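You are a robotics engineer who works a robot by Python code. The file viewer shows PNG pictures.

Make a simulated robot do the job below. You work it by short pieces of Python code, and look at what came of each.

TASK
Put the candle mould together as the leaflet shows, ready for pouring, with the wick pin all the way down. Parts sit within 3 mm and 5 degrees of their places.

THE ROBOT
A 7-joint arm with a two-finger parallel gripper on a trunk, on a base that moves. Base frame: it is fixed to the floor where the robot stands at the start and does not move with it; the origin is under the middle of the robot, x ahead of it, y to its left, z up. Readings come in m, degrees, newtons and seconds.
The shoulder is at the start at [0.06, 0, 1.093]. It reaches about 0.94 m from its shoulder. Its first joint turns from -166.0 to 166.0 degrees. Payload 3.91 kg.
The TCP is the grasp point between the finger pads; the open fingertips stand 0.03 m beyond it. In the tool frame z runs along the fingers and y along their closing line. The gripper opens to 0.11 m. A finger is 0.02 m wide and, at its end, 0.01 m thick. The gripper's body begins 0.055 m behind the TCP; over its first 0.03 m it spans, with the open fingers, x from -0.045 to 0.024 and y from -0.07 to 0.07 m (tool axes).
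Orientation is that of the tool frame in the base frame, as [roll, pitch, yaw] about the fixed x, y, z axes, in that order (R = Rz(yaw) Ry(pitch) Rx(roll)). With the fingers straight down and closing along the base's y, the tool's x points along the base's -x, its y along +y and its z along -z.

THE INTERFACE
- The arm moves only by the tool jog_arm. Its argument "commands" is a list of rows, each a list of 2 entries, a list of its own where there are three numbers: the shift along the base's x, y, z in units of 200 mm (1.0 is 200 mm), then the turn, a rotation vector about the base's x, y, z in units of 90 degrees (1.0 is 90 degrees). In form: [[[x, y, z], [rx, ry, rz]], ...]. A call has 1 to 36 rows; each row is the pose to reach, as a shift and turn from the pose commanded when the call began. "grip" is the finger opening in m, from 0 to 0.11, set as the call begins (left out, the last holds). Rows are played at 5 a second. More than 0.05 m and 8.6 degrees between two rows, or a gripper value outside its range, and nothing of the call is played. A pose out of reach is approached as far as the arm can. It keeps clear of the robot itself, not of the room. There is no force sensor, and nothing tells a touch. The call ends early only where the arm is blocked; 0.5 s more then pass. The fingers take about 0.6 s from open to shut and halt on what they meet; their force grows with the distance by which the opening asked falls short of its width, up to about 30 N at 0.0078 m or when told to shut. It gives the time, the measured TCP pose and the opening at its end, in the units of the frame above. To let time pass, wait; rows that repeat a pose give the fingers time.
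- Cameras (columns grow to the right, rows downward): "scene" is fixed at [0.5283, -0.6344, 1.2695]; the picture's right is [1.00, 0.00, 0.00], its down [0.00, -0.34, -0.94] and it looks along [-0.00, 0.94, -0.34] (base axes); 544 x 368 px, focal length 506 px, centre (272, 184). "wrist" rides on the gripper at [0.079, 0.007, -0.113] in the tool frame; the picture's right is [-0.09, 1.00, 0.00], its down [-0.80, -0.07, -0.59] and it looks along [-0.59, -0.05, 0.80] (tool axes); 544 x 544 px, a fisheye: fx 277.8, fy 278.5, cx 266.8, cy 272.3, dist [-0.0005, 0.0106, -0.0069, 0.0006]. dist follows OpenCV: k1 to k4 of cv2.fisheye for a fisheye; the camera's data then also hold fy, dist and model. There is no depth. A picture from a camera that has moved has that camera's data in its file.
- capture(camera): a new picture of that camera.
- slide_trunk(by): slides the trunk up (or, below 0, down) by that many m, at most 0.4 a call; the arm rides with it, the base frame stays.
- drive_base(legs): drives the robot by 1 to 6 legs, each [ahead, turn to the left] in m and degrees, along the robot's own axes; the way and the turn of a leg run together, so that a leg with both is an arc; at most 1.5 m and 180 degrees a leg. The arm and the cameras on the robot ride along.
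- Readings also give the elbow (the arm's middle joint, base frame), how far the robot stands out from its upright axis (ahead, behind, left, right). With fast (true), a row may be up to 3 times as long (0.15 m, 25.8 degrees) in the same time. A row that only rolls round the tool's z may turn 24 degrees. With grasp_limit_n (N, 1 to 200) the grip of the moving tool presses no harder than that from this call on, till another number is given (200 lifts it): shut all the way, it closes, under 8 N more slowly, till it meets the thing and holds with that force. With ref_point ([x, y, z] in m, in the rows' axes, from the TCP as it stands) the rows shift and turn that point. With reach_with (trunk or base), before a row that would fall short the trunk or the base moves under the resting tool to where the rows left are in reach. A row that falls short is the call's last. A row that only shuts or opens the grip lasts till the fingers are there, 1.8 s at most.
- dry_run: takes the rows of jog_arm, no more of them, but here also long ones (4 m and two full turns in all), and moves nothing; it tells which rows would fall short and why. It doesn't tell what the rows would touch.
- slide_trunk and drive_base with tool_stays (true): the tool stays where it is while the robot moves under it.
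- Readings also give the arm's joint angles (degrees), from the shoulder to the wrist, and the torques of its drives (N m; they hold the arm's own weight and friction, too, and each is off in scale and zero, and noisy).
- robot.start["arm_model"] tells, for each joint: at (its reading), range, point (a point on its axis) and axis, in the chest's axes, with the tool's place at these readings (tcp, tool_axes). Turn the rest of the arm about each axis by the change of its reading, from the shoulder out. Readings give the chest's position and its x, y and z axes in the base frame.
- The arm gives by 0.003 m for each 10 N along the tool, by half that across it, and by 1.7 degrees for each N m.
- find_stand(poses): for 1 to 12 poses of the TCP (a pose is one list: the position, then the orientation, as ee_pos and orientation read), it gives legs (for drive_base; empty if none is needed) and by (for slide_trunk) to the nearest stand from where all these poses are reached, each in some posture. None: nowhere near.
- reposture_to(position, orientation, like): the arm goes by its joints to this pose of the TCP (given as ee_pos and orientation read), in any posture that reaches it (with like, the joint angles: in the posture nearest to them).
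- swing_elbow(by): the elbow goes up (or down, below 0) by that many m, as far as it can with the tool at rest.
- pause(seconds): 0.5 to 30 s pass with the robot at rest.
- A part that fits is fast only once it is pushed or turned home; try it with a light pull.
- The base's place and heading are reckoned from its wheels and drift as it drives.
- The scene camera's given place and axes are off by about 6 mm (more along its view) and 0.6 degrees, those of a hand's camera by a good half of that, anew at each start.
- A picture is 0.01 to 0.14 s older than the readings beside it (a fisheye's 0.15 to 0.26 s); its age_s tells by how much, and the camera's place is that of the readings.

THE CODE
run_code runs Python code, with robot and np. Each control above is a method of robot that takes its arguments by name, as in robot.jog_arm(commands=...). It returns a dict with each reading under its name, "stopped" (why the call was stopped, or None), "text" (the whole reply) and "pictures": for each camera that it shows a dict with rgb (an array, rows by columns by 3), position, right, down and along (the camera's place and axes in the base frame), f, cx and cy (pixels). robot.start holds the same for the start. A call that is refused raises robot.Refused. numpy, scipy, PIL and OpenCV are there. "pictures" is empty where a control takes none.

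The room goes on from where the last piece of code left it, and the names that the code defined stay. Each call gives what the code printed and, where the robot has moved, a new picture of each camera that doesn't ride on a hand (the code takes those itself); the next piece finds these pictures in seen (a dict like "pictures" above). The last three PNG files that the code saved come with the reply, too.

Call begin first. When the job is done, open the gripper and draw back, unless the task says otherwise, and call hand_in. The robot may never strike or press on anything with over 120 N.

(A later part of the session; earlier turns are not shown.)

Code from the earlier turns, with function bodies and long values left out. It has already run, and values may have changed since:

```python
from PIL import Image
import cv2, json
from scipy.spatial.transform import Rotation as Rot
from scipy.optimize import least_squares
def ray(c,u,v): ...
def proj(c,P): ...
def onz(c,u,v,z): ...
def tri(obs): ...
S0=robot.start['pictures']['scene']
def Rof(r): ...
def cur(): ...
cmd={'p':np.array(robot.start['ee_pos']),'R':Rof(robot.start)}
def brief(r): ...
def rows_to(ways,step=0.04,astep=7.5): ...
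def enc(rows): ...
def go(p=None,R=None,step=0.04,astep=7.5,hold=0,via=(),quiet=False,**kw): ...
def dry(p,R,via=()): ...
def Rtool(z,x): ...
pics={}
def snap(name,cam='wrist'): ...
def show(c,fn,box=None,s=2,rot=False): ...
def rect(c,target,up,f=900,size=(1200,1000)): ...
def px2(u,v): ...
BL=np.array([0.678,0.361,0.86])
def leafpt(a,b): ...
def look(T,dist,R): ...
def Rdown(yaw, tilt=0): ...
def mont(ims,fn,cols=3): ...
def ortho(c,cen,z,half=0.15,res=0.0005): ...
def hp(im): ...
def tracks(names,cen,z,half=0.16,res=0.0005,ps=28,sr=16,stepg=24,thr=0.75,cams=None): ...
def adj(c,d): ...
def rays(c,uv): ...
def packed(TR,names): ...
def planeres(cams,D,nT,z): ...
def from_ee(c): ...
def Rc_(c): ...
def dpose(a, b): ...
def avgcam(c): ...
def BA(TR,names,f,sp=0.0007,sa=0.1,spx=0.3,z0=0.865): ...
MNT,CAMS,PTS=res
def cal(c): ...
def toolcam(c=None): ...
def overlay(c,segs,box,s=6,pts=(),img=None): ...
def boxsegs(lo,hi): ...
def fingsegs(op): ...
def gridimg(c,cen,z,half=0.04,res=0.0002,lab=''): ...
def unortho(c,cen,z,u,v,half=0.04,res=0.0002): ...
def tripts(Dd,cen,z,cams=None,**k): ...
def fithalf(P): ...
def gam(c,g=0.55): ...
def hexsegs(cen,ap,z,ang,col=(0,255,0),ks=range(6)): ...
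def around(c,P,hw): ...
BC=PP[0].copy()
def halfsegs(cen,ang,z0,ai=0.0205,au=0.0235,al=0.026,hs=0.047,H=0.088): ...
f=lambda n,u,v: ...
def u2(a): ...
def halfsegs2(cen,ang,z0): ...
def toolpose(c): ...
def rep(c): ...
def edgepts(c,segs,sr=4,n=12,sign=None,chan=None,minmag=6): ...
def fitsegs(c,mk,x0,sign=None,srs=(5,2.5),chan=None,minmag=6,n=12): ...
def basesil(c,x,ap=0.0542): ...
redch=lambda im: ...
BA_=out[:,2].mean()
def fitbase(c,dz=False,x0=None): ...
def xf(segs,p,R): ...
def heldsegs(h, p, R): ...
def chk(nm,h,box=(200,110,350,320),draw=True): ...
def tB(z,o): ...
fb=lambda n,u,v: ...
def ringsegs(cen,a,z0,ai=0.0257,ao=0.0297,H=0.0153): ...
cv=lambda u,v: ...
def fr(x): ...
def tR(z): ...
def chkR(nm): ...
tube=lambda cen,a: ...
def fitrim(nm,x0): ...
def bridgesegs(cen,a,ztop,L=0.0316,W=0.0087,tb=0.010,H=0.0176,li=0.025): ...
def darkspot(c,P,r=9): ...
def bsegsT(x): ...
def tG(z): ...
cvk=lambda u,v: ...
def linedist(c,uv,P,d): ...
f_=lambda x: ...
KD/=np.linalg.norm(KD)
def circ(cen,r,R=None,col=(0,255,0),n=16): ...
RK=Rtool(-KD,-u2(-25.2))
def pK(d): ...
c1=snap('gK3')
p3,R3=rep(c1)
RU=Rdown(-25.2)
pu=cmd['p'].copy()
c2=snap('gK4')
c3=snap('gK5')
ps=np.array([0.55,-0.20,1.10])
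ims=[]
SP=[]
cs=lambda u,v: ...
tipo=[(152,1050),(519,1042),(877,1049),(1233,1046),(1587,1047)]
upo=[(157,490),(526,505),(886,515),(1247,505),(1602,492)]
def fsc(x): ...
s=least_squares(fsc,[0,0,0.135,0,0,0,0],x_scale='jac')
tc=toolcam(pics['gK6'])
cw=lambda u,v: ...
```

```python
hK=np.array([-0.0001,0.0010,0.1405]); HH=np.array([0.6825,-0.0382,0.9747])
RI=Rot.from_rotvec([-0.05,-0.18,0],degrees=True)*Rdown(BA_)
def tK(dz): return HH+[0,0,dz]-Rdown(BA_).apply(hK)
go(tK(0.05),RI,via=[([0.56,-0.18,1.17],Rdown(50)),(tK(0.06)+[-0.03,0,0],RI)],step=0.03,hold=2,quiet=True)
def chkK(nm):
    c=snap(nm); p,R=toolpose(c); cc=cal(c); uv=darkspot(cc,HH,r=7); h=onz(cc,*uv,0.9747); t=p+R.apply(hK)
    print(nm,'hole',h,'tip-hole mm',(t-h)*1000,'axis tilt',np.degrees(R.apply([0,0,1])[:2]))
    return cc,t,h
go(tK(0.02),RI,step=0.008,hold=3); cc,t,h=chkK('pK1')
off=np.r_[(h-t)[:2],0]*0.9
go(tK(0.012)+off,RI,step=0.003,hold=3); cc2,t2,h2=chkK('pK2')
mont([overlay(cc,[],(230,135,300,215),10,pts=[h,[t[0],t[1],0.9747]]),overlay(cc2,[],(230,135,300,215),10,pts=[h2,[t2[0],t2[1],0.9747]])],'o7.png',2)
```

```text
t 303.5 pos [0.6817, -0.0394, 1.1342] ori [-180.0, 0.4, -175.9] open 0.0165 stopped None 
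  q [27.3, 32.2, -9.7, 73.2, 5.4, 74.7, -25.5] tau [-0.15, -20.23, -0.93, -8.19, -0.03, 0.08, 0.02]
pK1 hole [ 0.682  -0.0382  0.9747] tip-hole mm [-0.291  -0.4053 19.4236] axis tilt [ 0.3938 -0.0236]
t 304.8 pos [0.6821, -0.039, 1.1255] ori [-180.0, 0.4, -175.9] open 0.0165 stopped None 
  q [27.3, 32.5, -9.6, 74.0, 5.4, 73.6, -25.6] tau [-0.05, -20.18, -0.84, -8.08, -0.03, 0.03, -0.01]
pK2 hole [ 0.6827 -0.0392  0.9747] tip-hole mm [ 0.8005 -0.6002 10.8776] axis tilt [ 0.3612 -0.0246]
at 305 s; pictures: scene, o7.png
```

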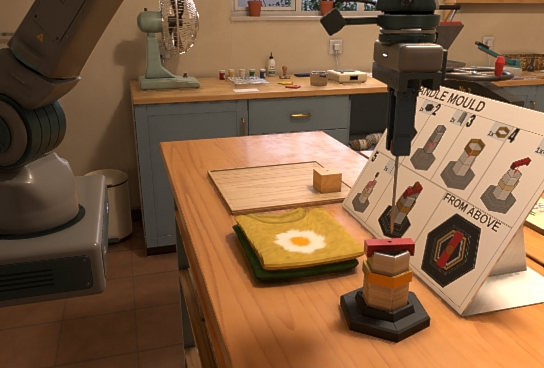

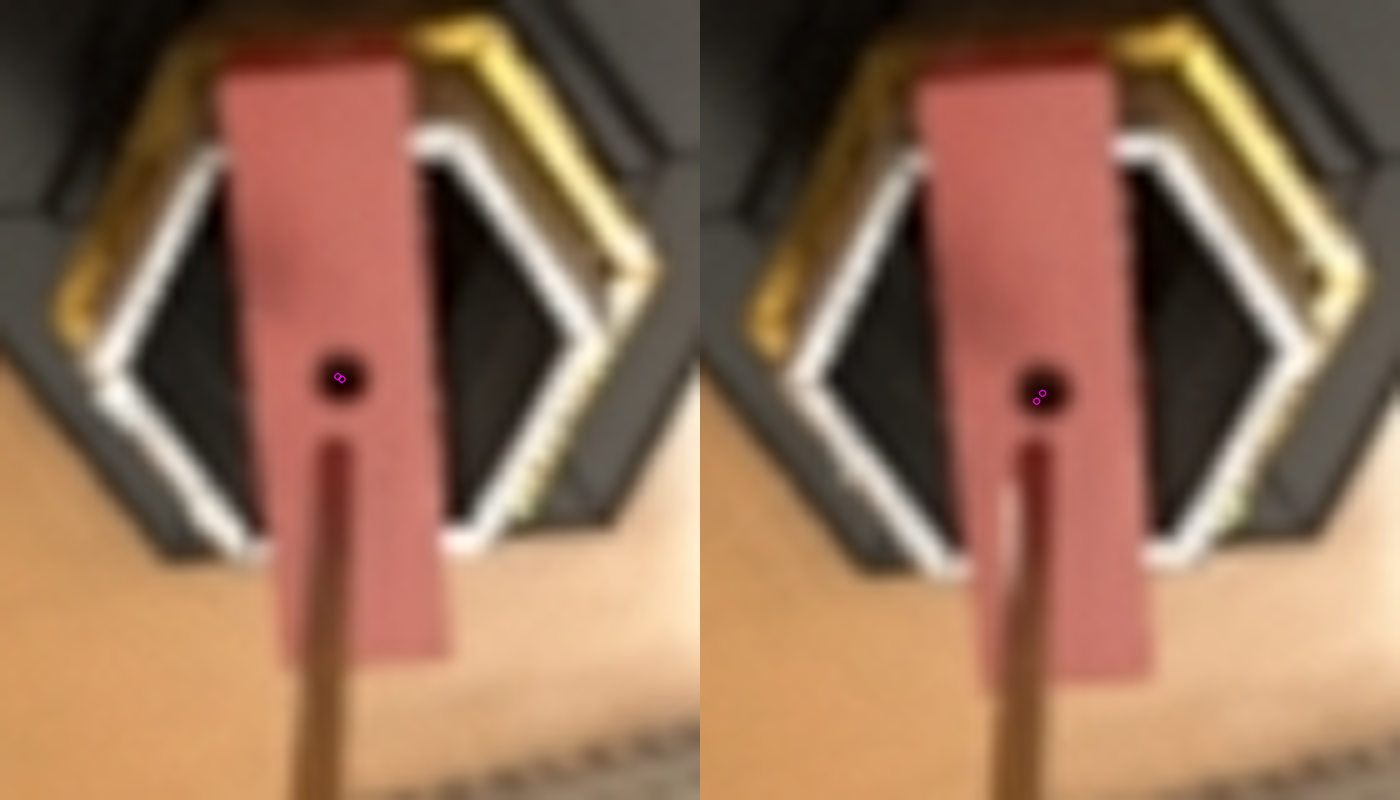

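```python
RI=Rot.from_rotvec([0,0.33,0],degrees=True)*RI
off=off+[0.0001,0.0006,0]
go(tK(0.009)+off,RI,step=0.002,hold=3); cc,t,h=chkK('pK3')
go(tK(0.003)+off,RI,step=0.002,hold=3); c=snap('pK4'); p,R=rep(c); cc2=cal(c); t2=p+R.apply(hK); print((t2-HH)*1000)
mont([overlay(cc,[],(240,150,290,205),12,pts=[h,[t[0],t[1],0.9747]]),overlay(cc2,[],(240,150,290,205),12),overlay(snap('s','scene'),[],(365,210,420,265),12)],'o8.png',3)
```

```text
t 305.9 pos [0.6837, -0.0383, 1.1246] ori [-179.8, -0.1, -176.0] open 0.0165 stopped None 
  q [27.2, 32.9, -9.7, 73.9, 5.3, 73.8, -25.4] tau [0.03, -20.15, -1.03, -7.95, 0.0, 0.03, 0.02]
pK3 hole [ 0.6842 -0.039   0.9747] tip-hole mm [-1.1566  0.33    9.1509] axis tilt [-0.1142 -0.1304]
t 307.4 pos [0.6845, -0.0383, 1.1173] ori [-179.8, -0.1, -176.0] open 0.0165 stopped None 
  q [27.2, 33.2, -9.6, 74.2, 5.4, 73.1, -25.4] tau [-0.11, -20.44, -1.01, -8.12, -0.06, 0.01, 0.04]
tool [ 0.6836 -0.0391  1.1181] minus cmd mm [ 0.7227 -0.8471 -0.068 ] rot err [-0.1084 -0.0195  0.1299]
[ 0.7628 -0.2713  2.93  ]
at 307 s; pictures: scene, o8.png
```

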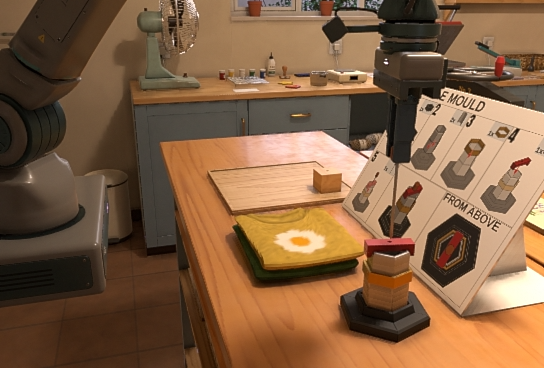

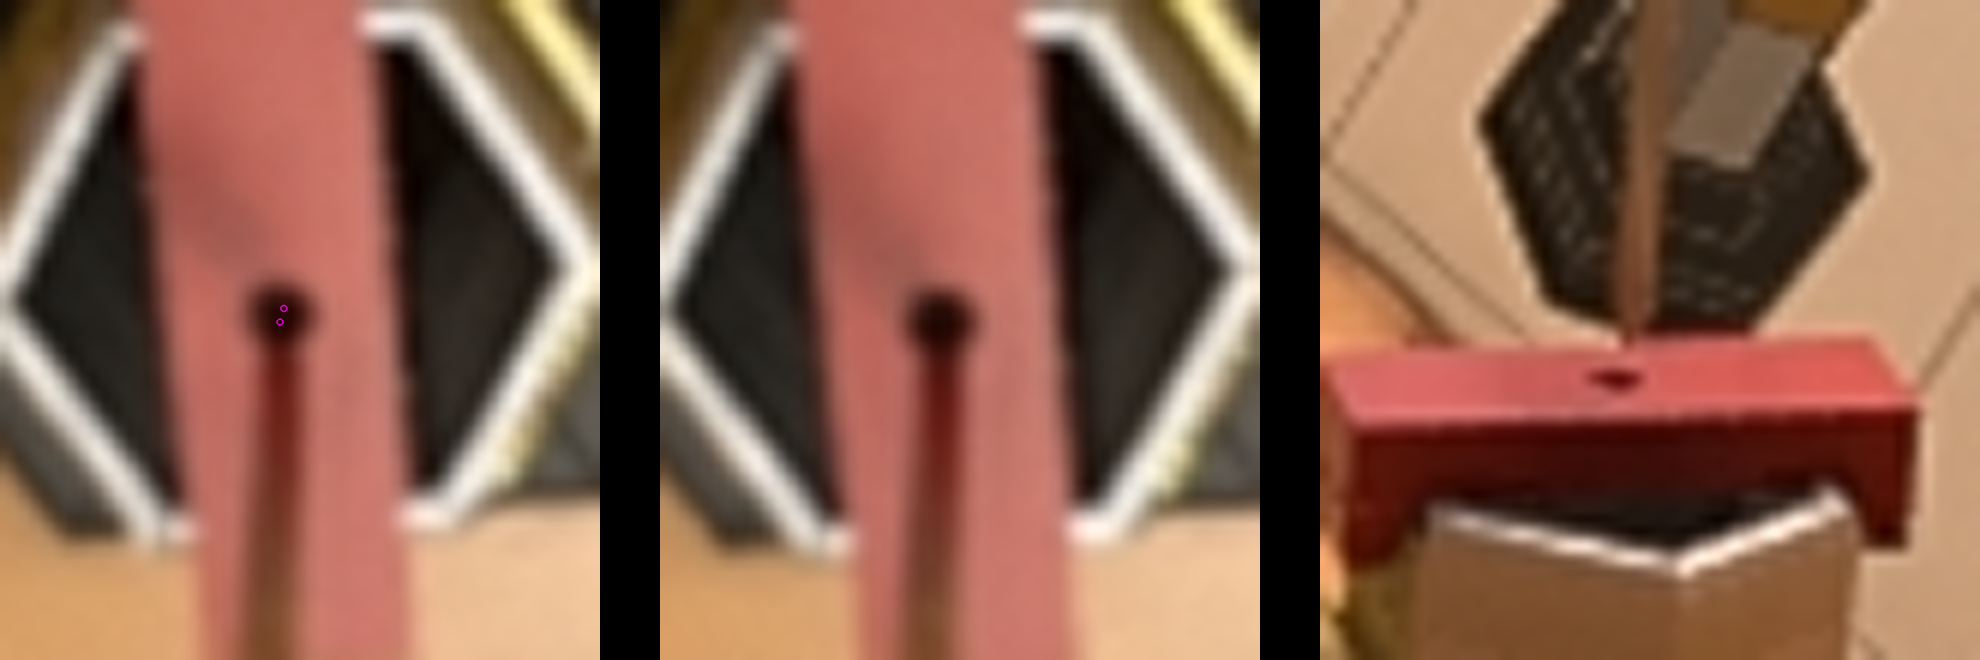

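```python
off=off+[-0.0011,0,0]; ims=[]
for dz in (0.001,-0.004,-0.014):
    go(tK(dz)+off,RI,step=0.002,hold=3); c=snap('pK5')
    ims.append(overlay(c,[],(240,150,290,205),10)); ims.append(overlay(snap('s','scene'),[],(365,210,420,265),10))
mont(ims[0::2]+ims[1::2],'o9.png',3)
```

```text
t 308.5 pos [0.6819, -0.0392, 1.1161] ori [-179.8, -0.1, -176.0] open 0.0165 stopped None 
  q [27.2, 33.0, -9.6, 74.9, 5.3, 72.7, -25.5] tau [-0.15, -20.06, -1.25, -8.09, -0.02, -0.03, 0.01]
t 309.8 pos [0.6824, -0.0389, 1.1117] ori [-179.8, -0.1, -176.0] open 0.0165 stopped None 
  q [27.2, 33.4, -9.6, 75.2, 5.4, 72.0, -25.5] tau [0.08, -20.51, -0.77, -8.39, -0.05, 0.08, 0.03]
t 311.7 pos [0.682, -0.0377, 1.0989] ori [-179.8, -0.1, -176.0] open 0.0165 stopped None 
  q [27.1, 33.5, -9.5, 76.6, 5.4, 70.4, -25.5] tau [0.06, -20.58, -1.22, -8.22, -0.04, 0.03, 0.03]
at 312 s; pictures: scene, o9.png
```

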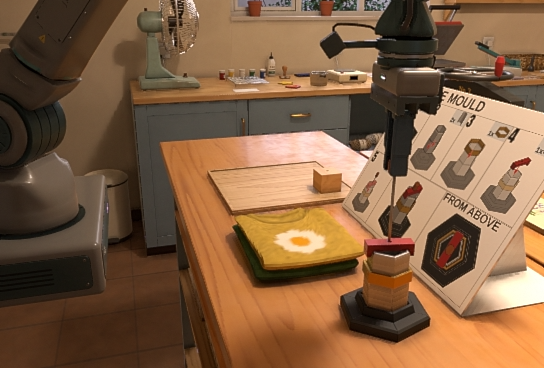

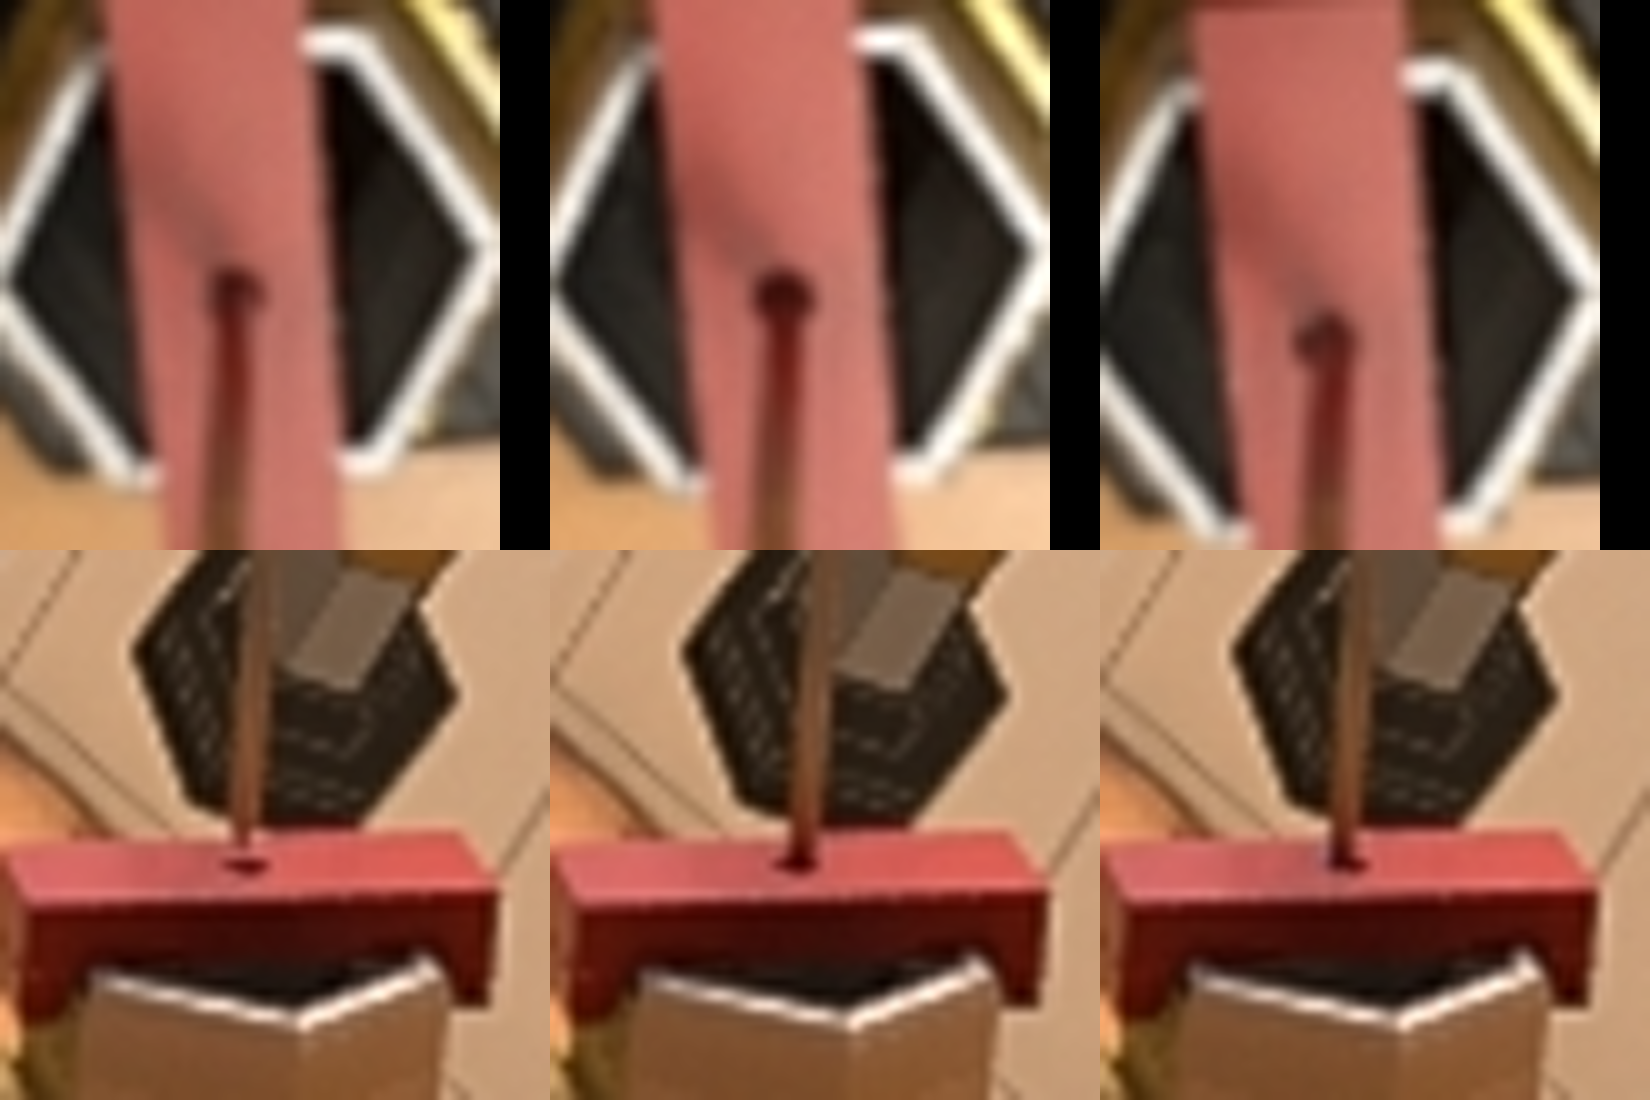

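```python
off=off+[0.0003,-0.0001,0]; ims=[]
for dz in (-0.04,-0.065,-0.09):
    go(tK(dz)+off,RI,step=0.004,hold=3); c=snap('pK6'); rep(c)
    ims.append(overlay(c,[],(225,160,305,250),6)); ims.append(overlay(snap('s','scene'),[],(365,210,420,265),10))
mont(ims[0::2]+ims[1::2],'o10.png',3)
```

```text
t 313.8 pos [0.6826, -0.0385, 1.0748] ori [-179.8, -0.1, -176.0] open 0.0165 stopped None 
  q [27.2, 34.7, -9.4, 78.9, 5.6, 66.9, -25.7] tau [-0.39, -20.62, -1.0, -7.83, -0.03, 0.04, 0.04]
tool [ 0.6828 -0.0391  1.0744] minus cmd mm [ 0.7859 -0.7696 -0.7616] rot err [-0.032  -0.0266  0.1135]
t 315.9 pos [0.6811, -0.0384, 1.0495] ori [-179.8, -0.1, -176.0] open 0.0165 stopped None 
  q [27.3, 35.9, -9.2, 81.2, 5.9, 63.5, -26.0] tau [0.09, -20.49, -1.08, -8.03, -0.05, 0.03, 0.06]
tool [ 0.6817 -0.0391  1.0492] minus cmd mm [-0.3444 -0.7334 -0.9616] rot err [-0.0659 -0.062   0.1154]
t 318.0 pos [0.682, -0.0379, 1.0252] ori [-179.8, -0.1, -176.0] open 0.0165 stopped None 
  q [27.4, 37.5, -9.0, 82.7, 6.1, 60.4, -26.2] tau [-0.18, -21.34, -1.07, -7.71, -0.02, 0.07, 0.03]
tool [ 0.6818 -0.0388  1.0252] minus cmd mm [-0.1858 -0.4702 -0.0257] rot err [-0.0773 -0.0149  0.1415]
at 318 s; pictures: scene, o10.png
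```

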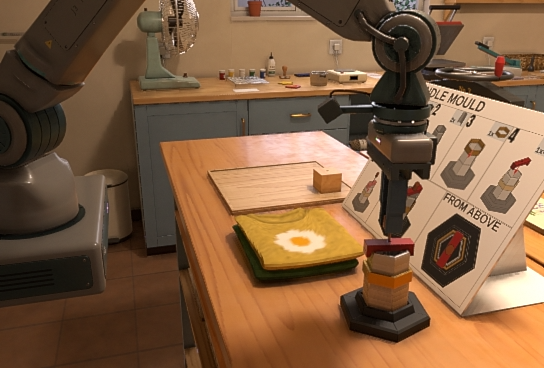

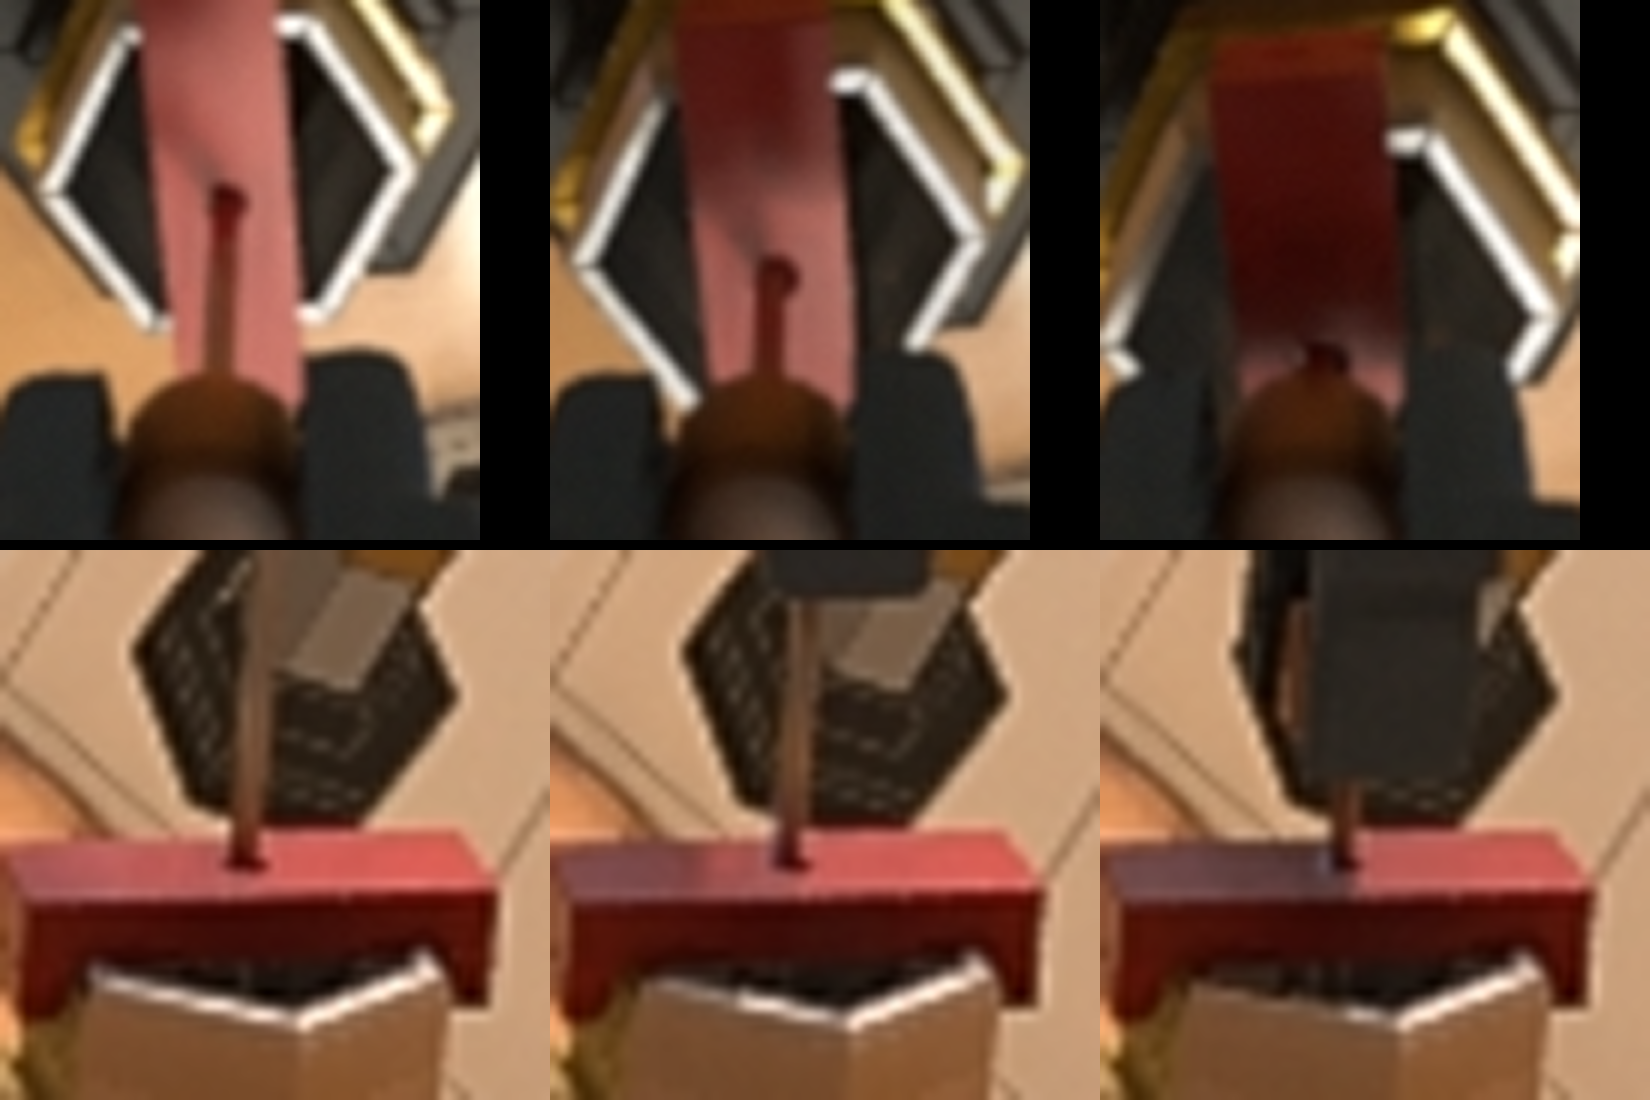

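```python
off=off+[0.0005,0.0006,0]; ims=[]
for dz in (-0.097,-0.101,-0.104,-0.1065,-0.1085,-0.110):
    r=go(tK(dz)+off,RI,step=0.002,hold=3); c=snap('pK7'); p,R=toolpose(c); print(dz,'tip',p+R.apply(hK),'knob bottom over bridge mm',(p[2]-0.032-0.9747)*1000)
    ims.append(overlay(snap('s','scene'),[],(365,210,420,265),10))
    if r['joint torques'][3]>-6.5: print('touch'); break
mont(ims,'o11.png',3)
Image.fromarray(overlay(c,[],(205,160,325,300),6)).save('o12.png')
```

```text
t 319.5 pos [0.6822, -0.0376, 1.0162] ori [-179.8, -0.1, -176.0] open 0.0165 stopped None 
  q [27.4, 38.0, -8.9, 83.1, 6.2, 59.5, -26.1] tau [-0.09, -21.36, -1.24, -7.52, 0.0, 0.03, 0.07]
-0.097 tip [ 0.6822 -0.0374  0.8766] knob bottom over bridge mm 10.367171335487924
t 320.8 pos [0.6829, -0.0374, 1.014] ori [-179.8, -0.1, -176.0] open 0.0165 stopped None 
  q [27.4, 38.3, -8.8, 83.3, 6.2, 59.1, -26.2] tau [-0.12, -21.16, -1.1, -7.32, -0.02, 0.05, 0.01]
-0.101 tip [ 0.6823 -0.0373  0.8736] knob bottom over bridge mm 7.374380618177967
t 321.9 pos [0.682, -0.0377, 1.01] ori [-179.8, -0.1, -176.0] open 0.0165 stopped None 
  q [27.4, 38.5, -8.8, 83.4, 6.3, 58.7, -26.2] tau [-0.16, -21.26, -1.15, -7.62, -0.05, 0.02, 0.03]
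-0.104 tip [ 0.6819 -0.0373  0.8696] knob bottom over bridge mm 3.3893121867923925
t 323.0 pos [0.6817, -0.039, 1.0072] ori [-179.8, -0.1, -176.0] open 0.0165 stopped None 
  q [27.4, 38.7, -8.8, 83.5, 6.3, 58.4, -26.2] tau [-0.28, -21.71, -1.27, -7.65, -0.04, 0.01, 0.04]
-0.1065 tip [ 0.6817 -0.0381  0.8675] knob bottom over bridge mm 1.261678886480877
t 324.5 pos [0.6822, -0.0367, 1.0048] ori [-179.8, -0.1, -176.0] open 0.0165 stopped None 
  q [27.4, 38.8, -8.8, 83.6, 6.3, 58.2, -26.2] tau [-0.09, -21.22, -1.02, -7.25, 0.0, -0.03, 0.02]
-0.1085 tip [ 0.6825 -0.0369  0.8649] knob bottom over bridge mm -1.274841111229219
t 325.3 pos [0.6821, -0.0367, 1.0043] ori [-179.8, -0.1, -176.0] open 0.0165 stopped None 
  q [27.4, 38.9, -8.8, 83.7, 6.3, 58.1, -26.2] tau [-0.27, -20.33, -1.05, -7.16, -0.02, 0.07, 0.02]
-0.11 tip [ 0.6826 -0.0369  0.8643] knob bottom over bridge mm -1.946546162101881
at 325 s; pictures: scene, o11.png, o12.png
```

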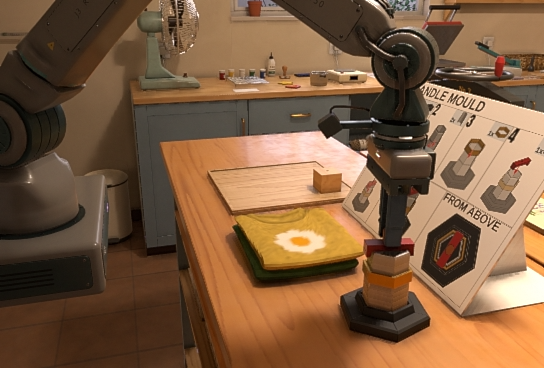

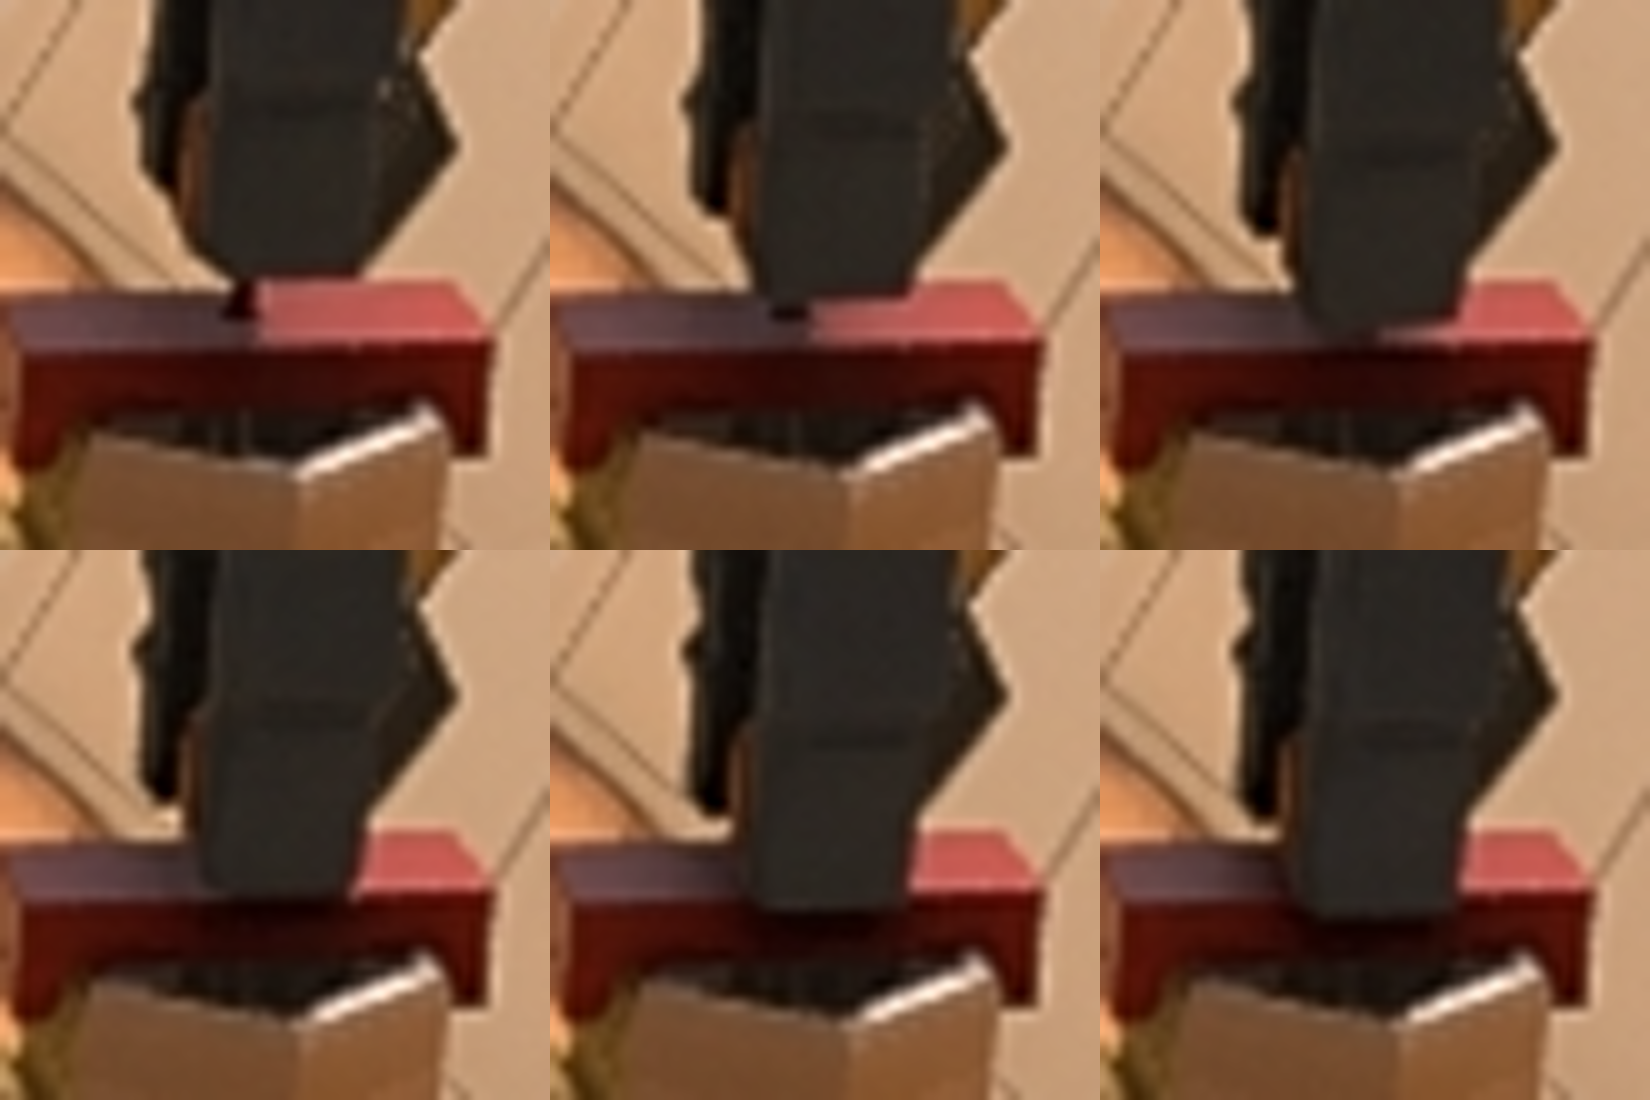

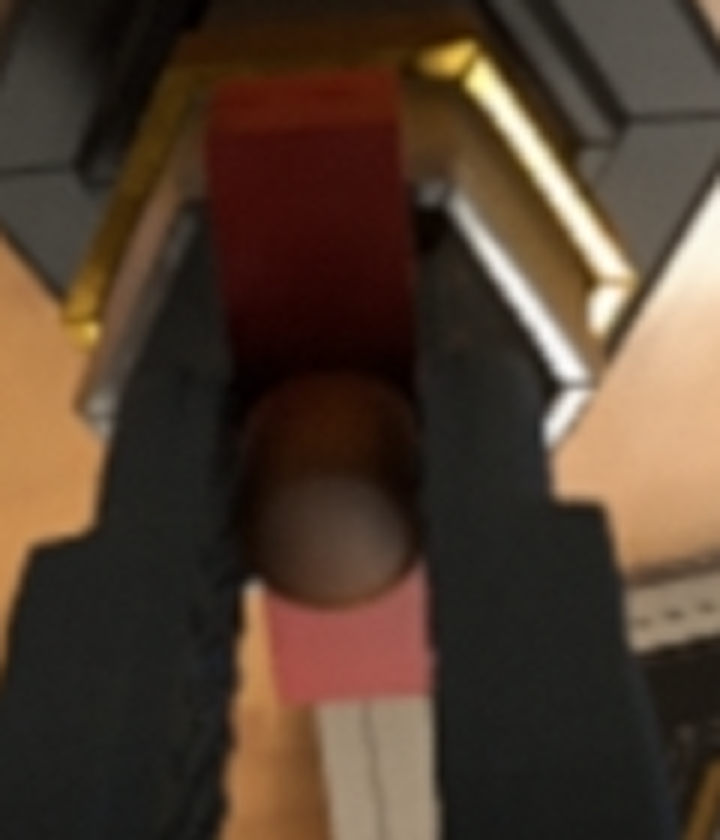

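```python
go(cmd['p']+[0,0,0.0004],grip=0.034,hold=4); c0=snap('rK0')
go(cmd['p']+[0,0,0.06],step=0.008,hold=2); s1=snap('s','scene')
go(cmd['p']+[0,0,0.01],grip=0.09,quiet=True)
T5=np.array([BC[0],BC[1],0.975]); ims=[]
for nm,y,t,d in [('g0',4,0,0.21),('g1',20,45,0.22),('g2',-60,45,0.22),('g3',75,45,0.22)]:
    R=Rdown(y,t); p=look(T5,d,R); tips=[p+R.apply([sx,sy,0.03]) for sx in(-.01,.01) for sy in(-.062,-0.045,0.045,.062)]
    lf=min((q-BL)@np.array([-0.855,-0.245,0.456]) for q in tips); print(nm,p,'tipz',min(q[2] for q in tips),'leaf',lf,'cam',p+R.apply([0.11,0,-0.115]))
    assert lf>0.04 and min(q[2] for q in tips)>1.01
    go(p,R,via=[((cmd['p']+p)/2+[0,0,0.02],Rot.from_rotvec((R*cmd['R'].inv()).as_rotvec()/2)*cmd['R'])],hold=4,quiet=True); c=snap(nm); CAMS[nm]=cal(c)
    ims.append(np.rot90(overlay(gam(CAMS[nm],0.8),[],(190,50,345,240),5),2))
mont(ims,'o13.png',2)
Image.fromarray(overlay(s1,[],(335,205,440,345),8)).save('o14.png')
```

```text
t 326.7 pos [0.6822, -0.0359, 1.0056] ori [-179.8, -0.1, -176.0] open 0.034 stopped None 
  q [27.3, 38.8, -8.8, 83.8, 6.3, 58.0, -26.1] tau [0.06, -21.3, -1.03, -7.56, -0.01, 0.01, 0.04]
t 328.8 pos [0.6824, -0.0373, 1.0661] ori [-179.8, -0.1, -176.0] open 0.034 stopped None 
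  q [27.3, 35.2, -9.1, 79.5, 5.6, 65.8, -25.7] tau [-0.55, -20.25, -0.93, -7.77, 0.01, -0.02, 0.01]
g0 [ 0.7096 -0.0423  1.0653] tipz 1.03528 leaf 0.1315391215315236 cam [ 0.5999 -0.05    1.1803]
g1 [ 0.6346 -0.0621  1.0627] tipz 1.0343686853484226 leaf 0.19775770404121795 cam [ 0.4851 -0.1165  1.0662]
g2 [0.6498 0.0058 1.0627] tipz 1.0343686853484226 leaf 0.13409866844958634 cam [0.5702 0.1436 1.0662]
g3 [ 0.6756 -0.0909  1.0627] tipz 1.0343686853484226 leaf 0.13852442293078276 cam [ 0.6344 -0.2445  1.0662]
at 342 s; pictures: scene, o13.png, o14.png
```

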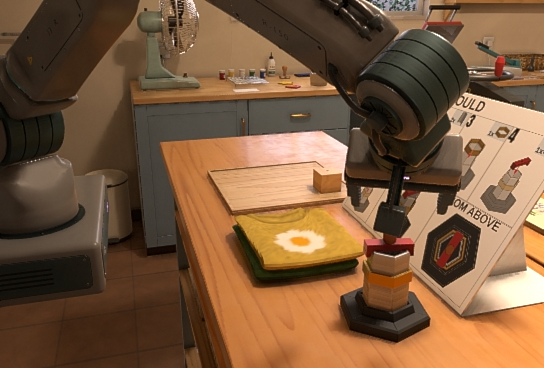

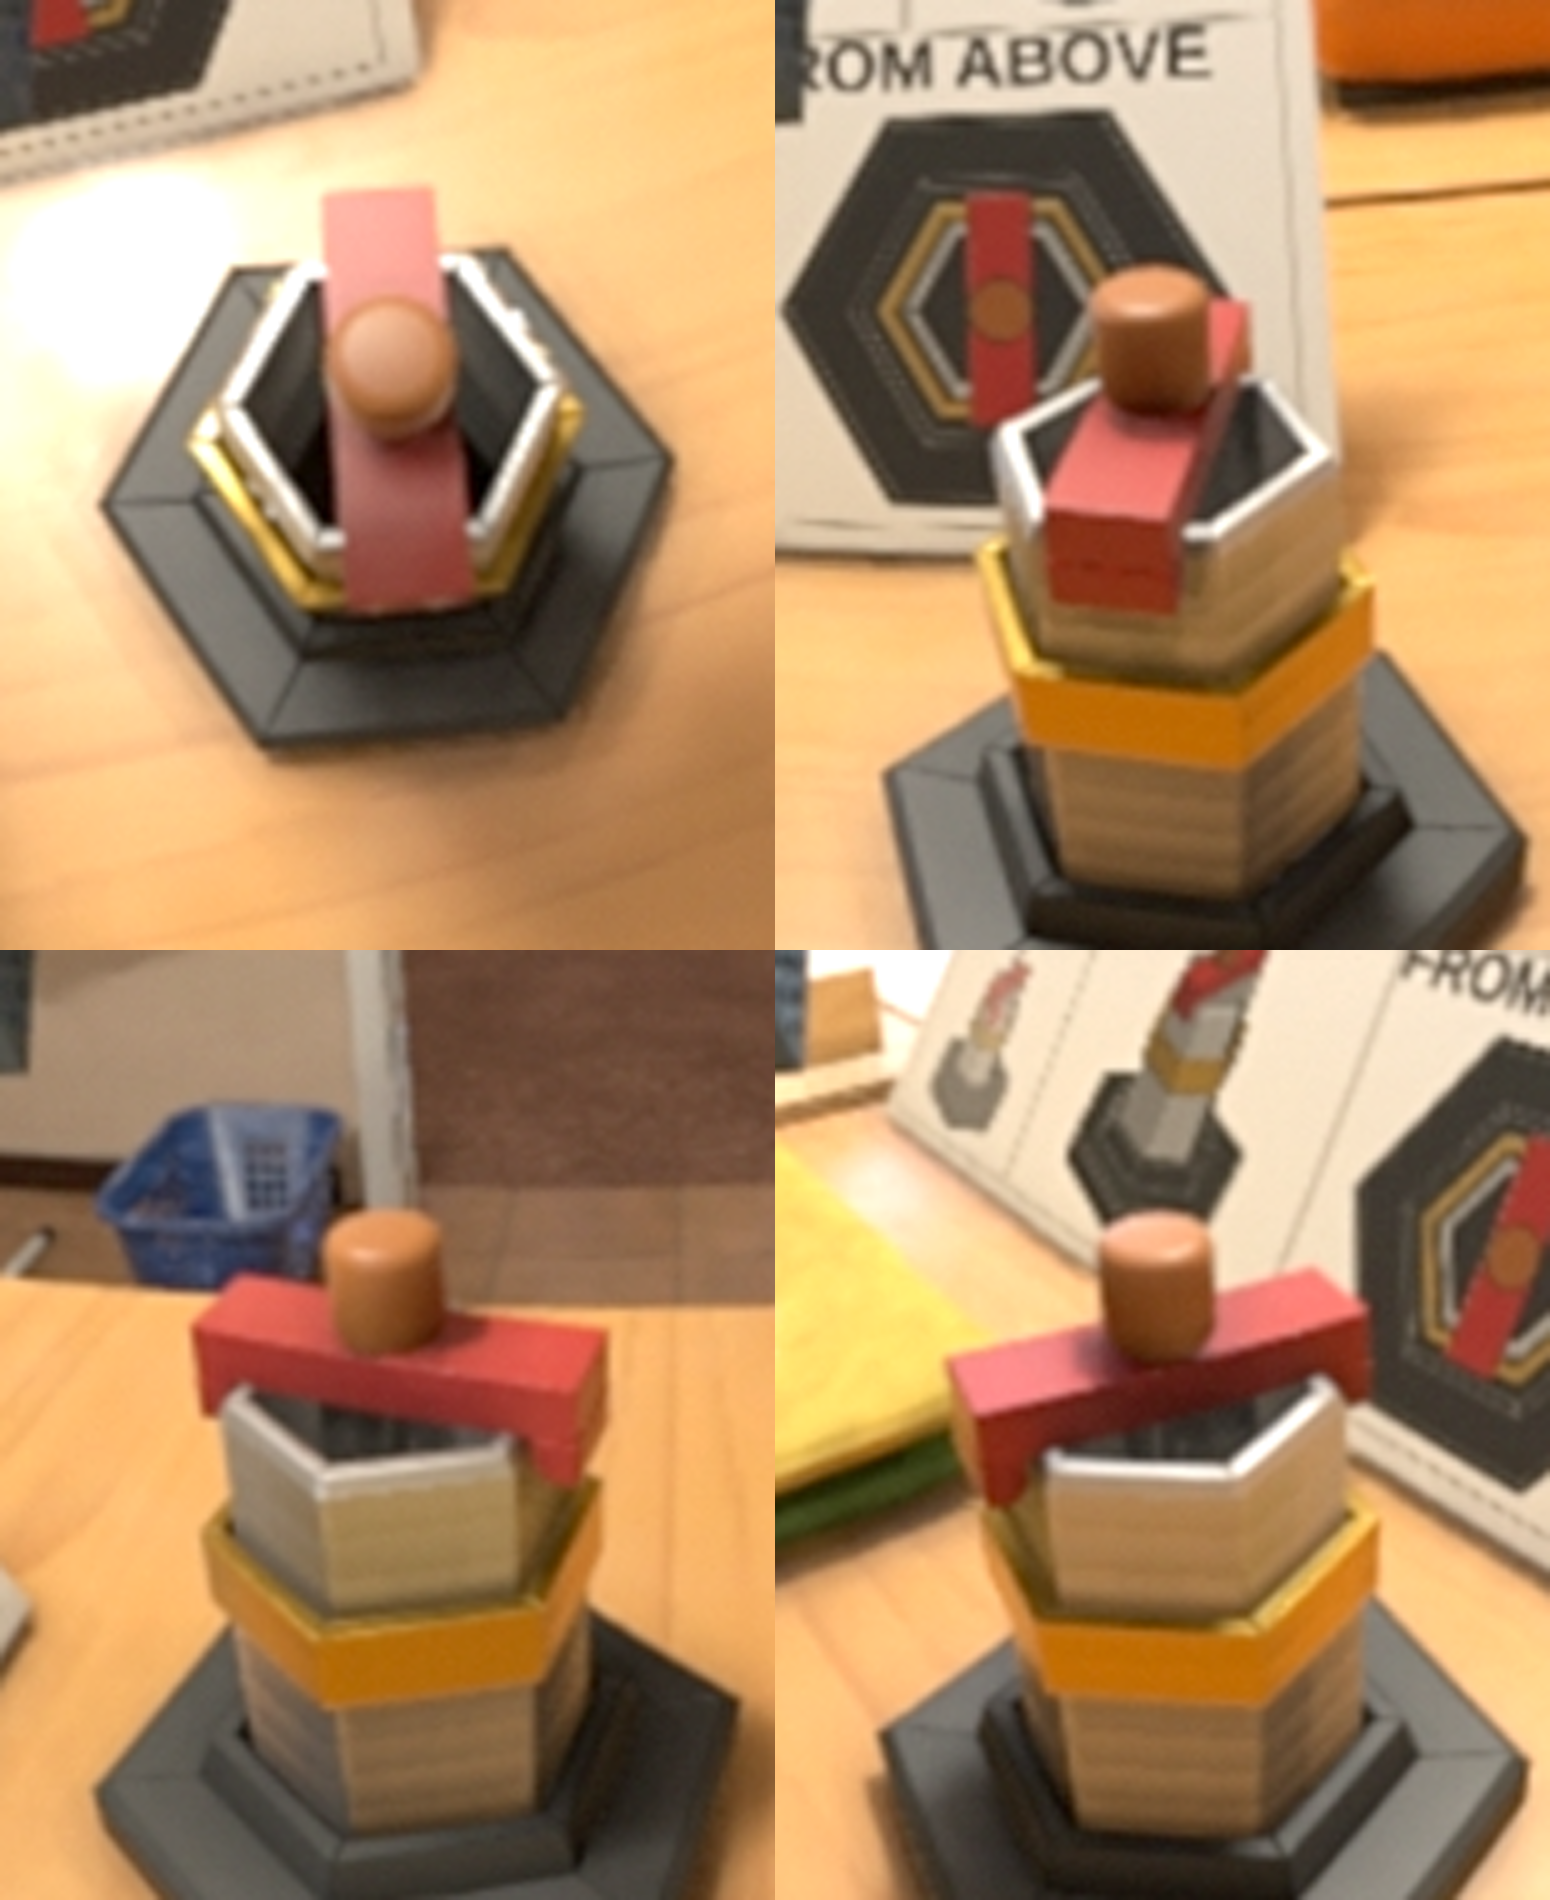

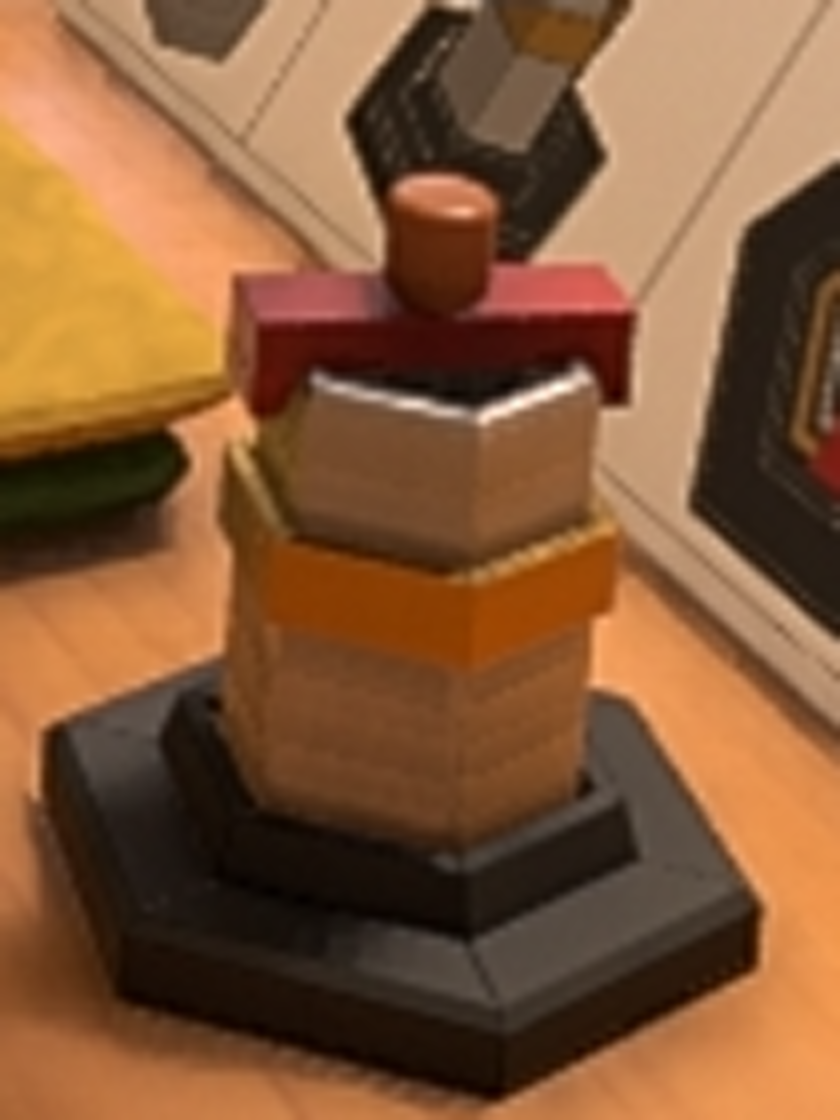

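```python
go([0.52,-0.05,1.20],Rdown(16),via=[(cmd['p']+[-0.01,-0.01,0.08],cmd['R'])],grip=0.11,quiet=True)
go([0.42,0.12,1.18],Rdown(16),hold=2)
B0=np.array([0.6826,-0.0373,0]); ims=[]
ideal=bridgesegs(B0,BA_,0.9747)[:12]+circ(B0+[0,0,0.9757],0.0086,col=(0,255,255))+circ(B0+[0,0,0.9917],0.0086,col=(0,255,255))+hexsegs(B0,0.0295,0.9222,BA_,(255,0,255))+hexsegs(B0,0.0295,0.9384,BA_,(255,0,255))+hexsegs(B0,0.0217,0.9647,BA_,(0,0,255))
for nm in ('g0','g1','g2','g3'):
    print(nm,fitbase(CAMS[nm])); ims.append(np.rot90(overlay(gam(CAMS[nm],0.8),ideal,(210,70,325,210),7),2))
mont(ims,'o15.png',2)
ck=lambda u,v:(190+(774-u%775+.5)/5-.5,50+(949-v%950+.5)/5-.5)
print('knob centre',tri([(CAMS[n],*ck(*q)) for n,q in zip(('g0','g1','g2','g3'),[(392,367),(1151,340),(383,1281),(1157,1286)])]),'ideal z',0.9747+0.009)
s2=snap('end','scene'); mont([cv2.resize(S0['rgb'],None,fx=1.8,fy=1.8),cv2.resize(s2['rgb'],None,fx=1.8,fy=1.8)],'o16.png',2)
```

```text
t 346.8 pos [0.4214, 0.1215, 1.1783] ori [179.7, -0.2, -164.0] open 0.1098 stopped None 
  q [13.2, -12.7, -4.9, 123.3, -0.9, 69.5, -18.2] tau [0.54, -4.89, -0.09, -8.2, 0.1, 0.11, -0.01]
g0 (array([ 0.6827, -0.038 ,  3.8442]), 43, np.float64(0.03482884601530797))
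g1 (array([ 0.6813, -0.0371,  3.867 ]), 31, np.float64(0.1844231988498038))
g2 (array([ 0.6821, -0.0355,  3.9406]), 45, np.float64(0.05714365399672732))
g3 (array([ 0.6832, -0.0387,  3.7526]), 32, np.float64(0.04050838666105355))
knob centre (array([ 0.6828, -0.0372,  0.9825]), [[1.1, 0.5], [-0.9, 0.3], [-0.5, -0.1], [0.4, -0.4]]) ideal z 0.9837
at 347 s; pictures: scene, o15.png, o16.png
```

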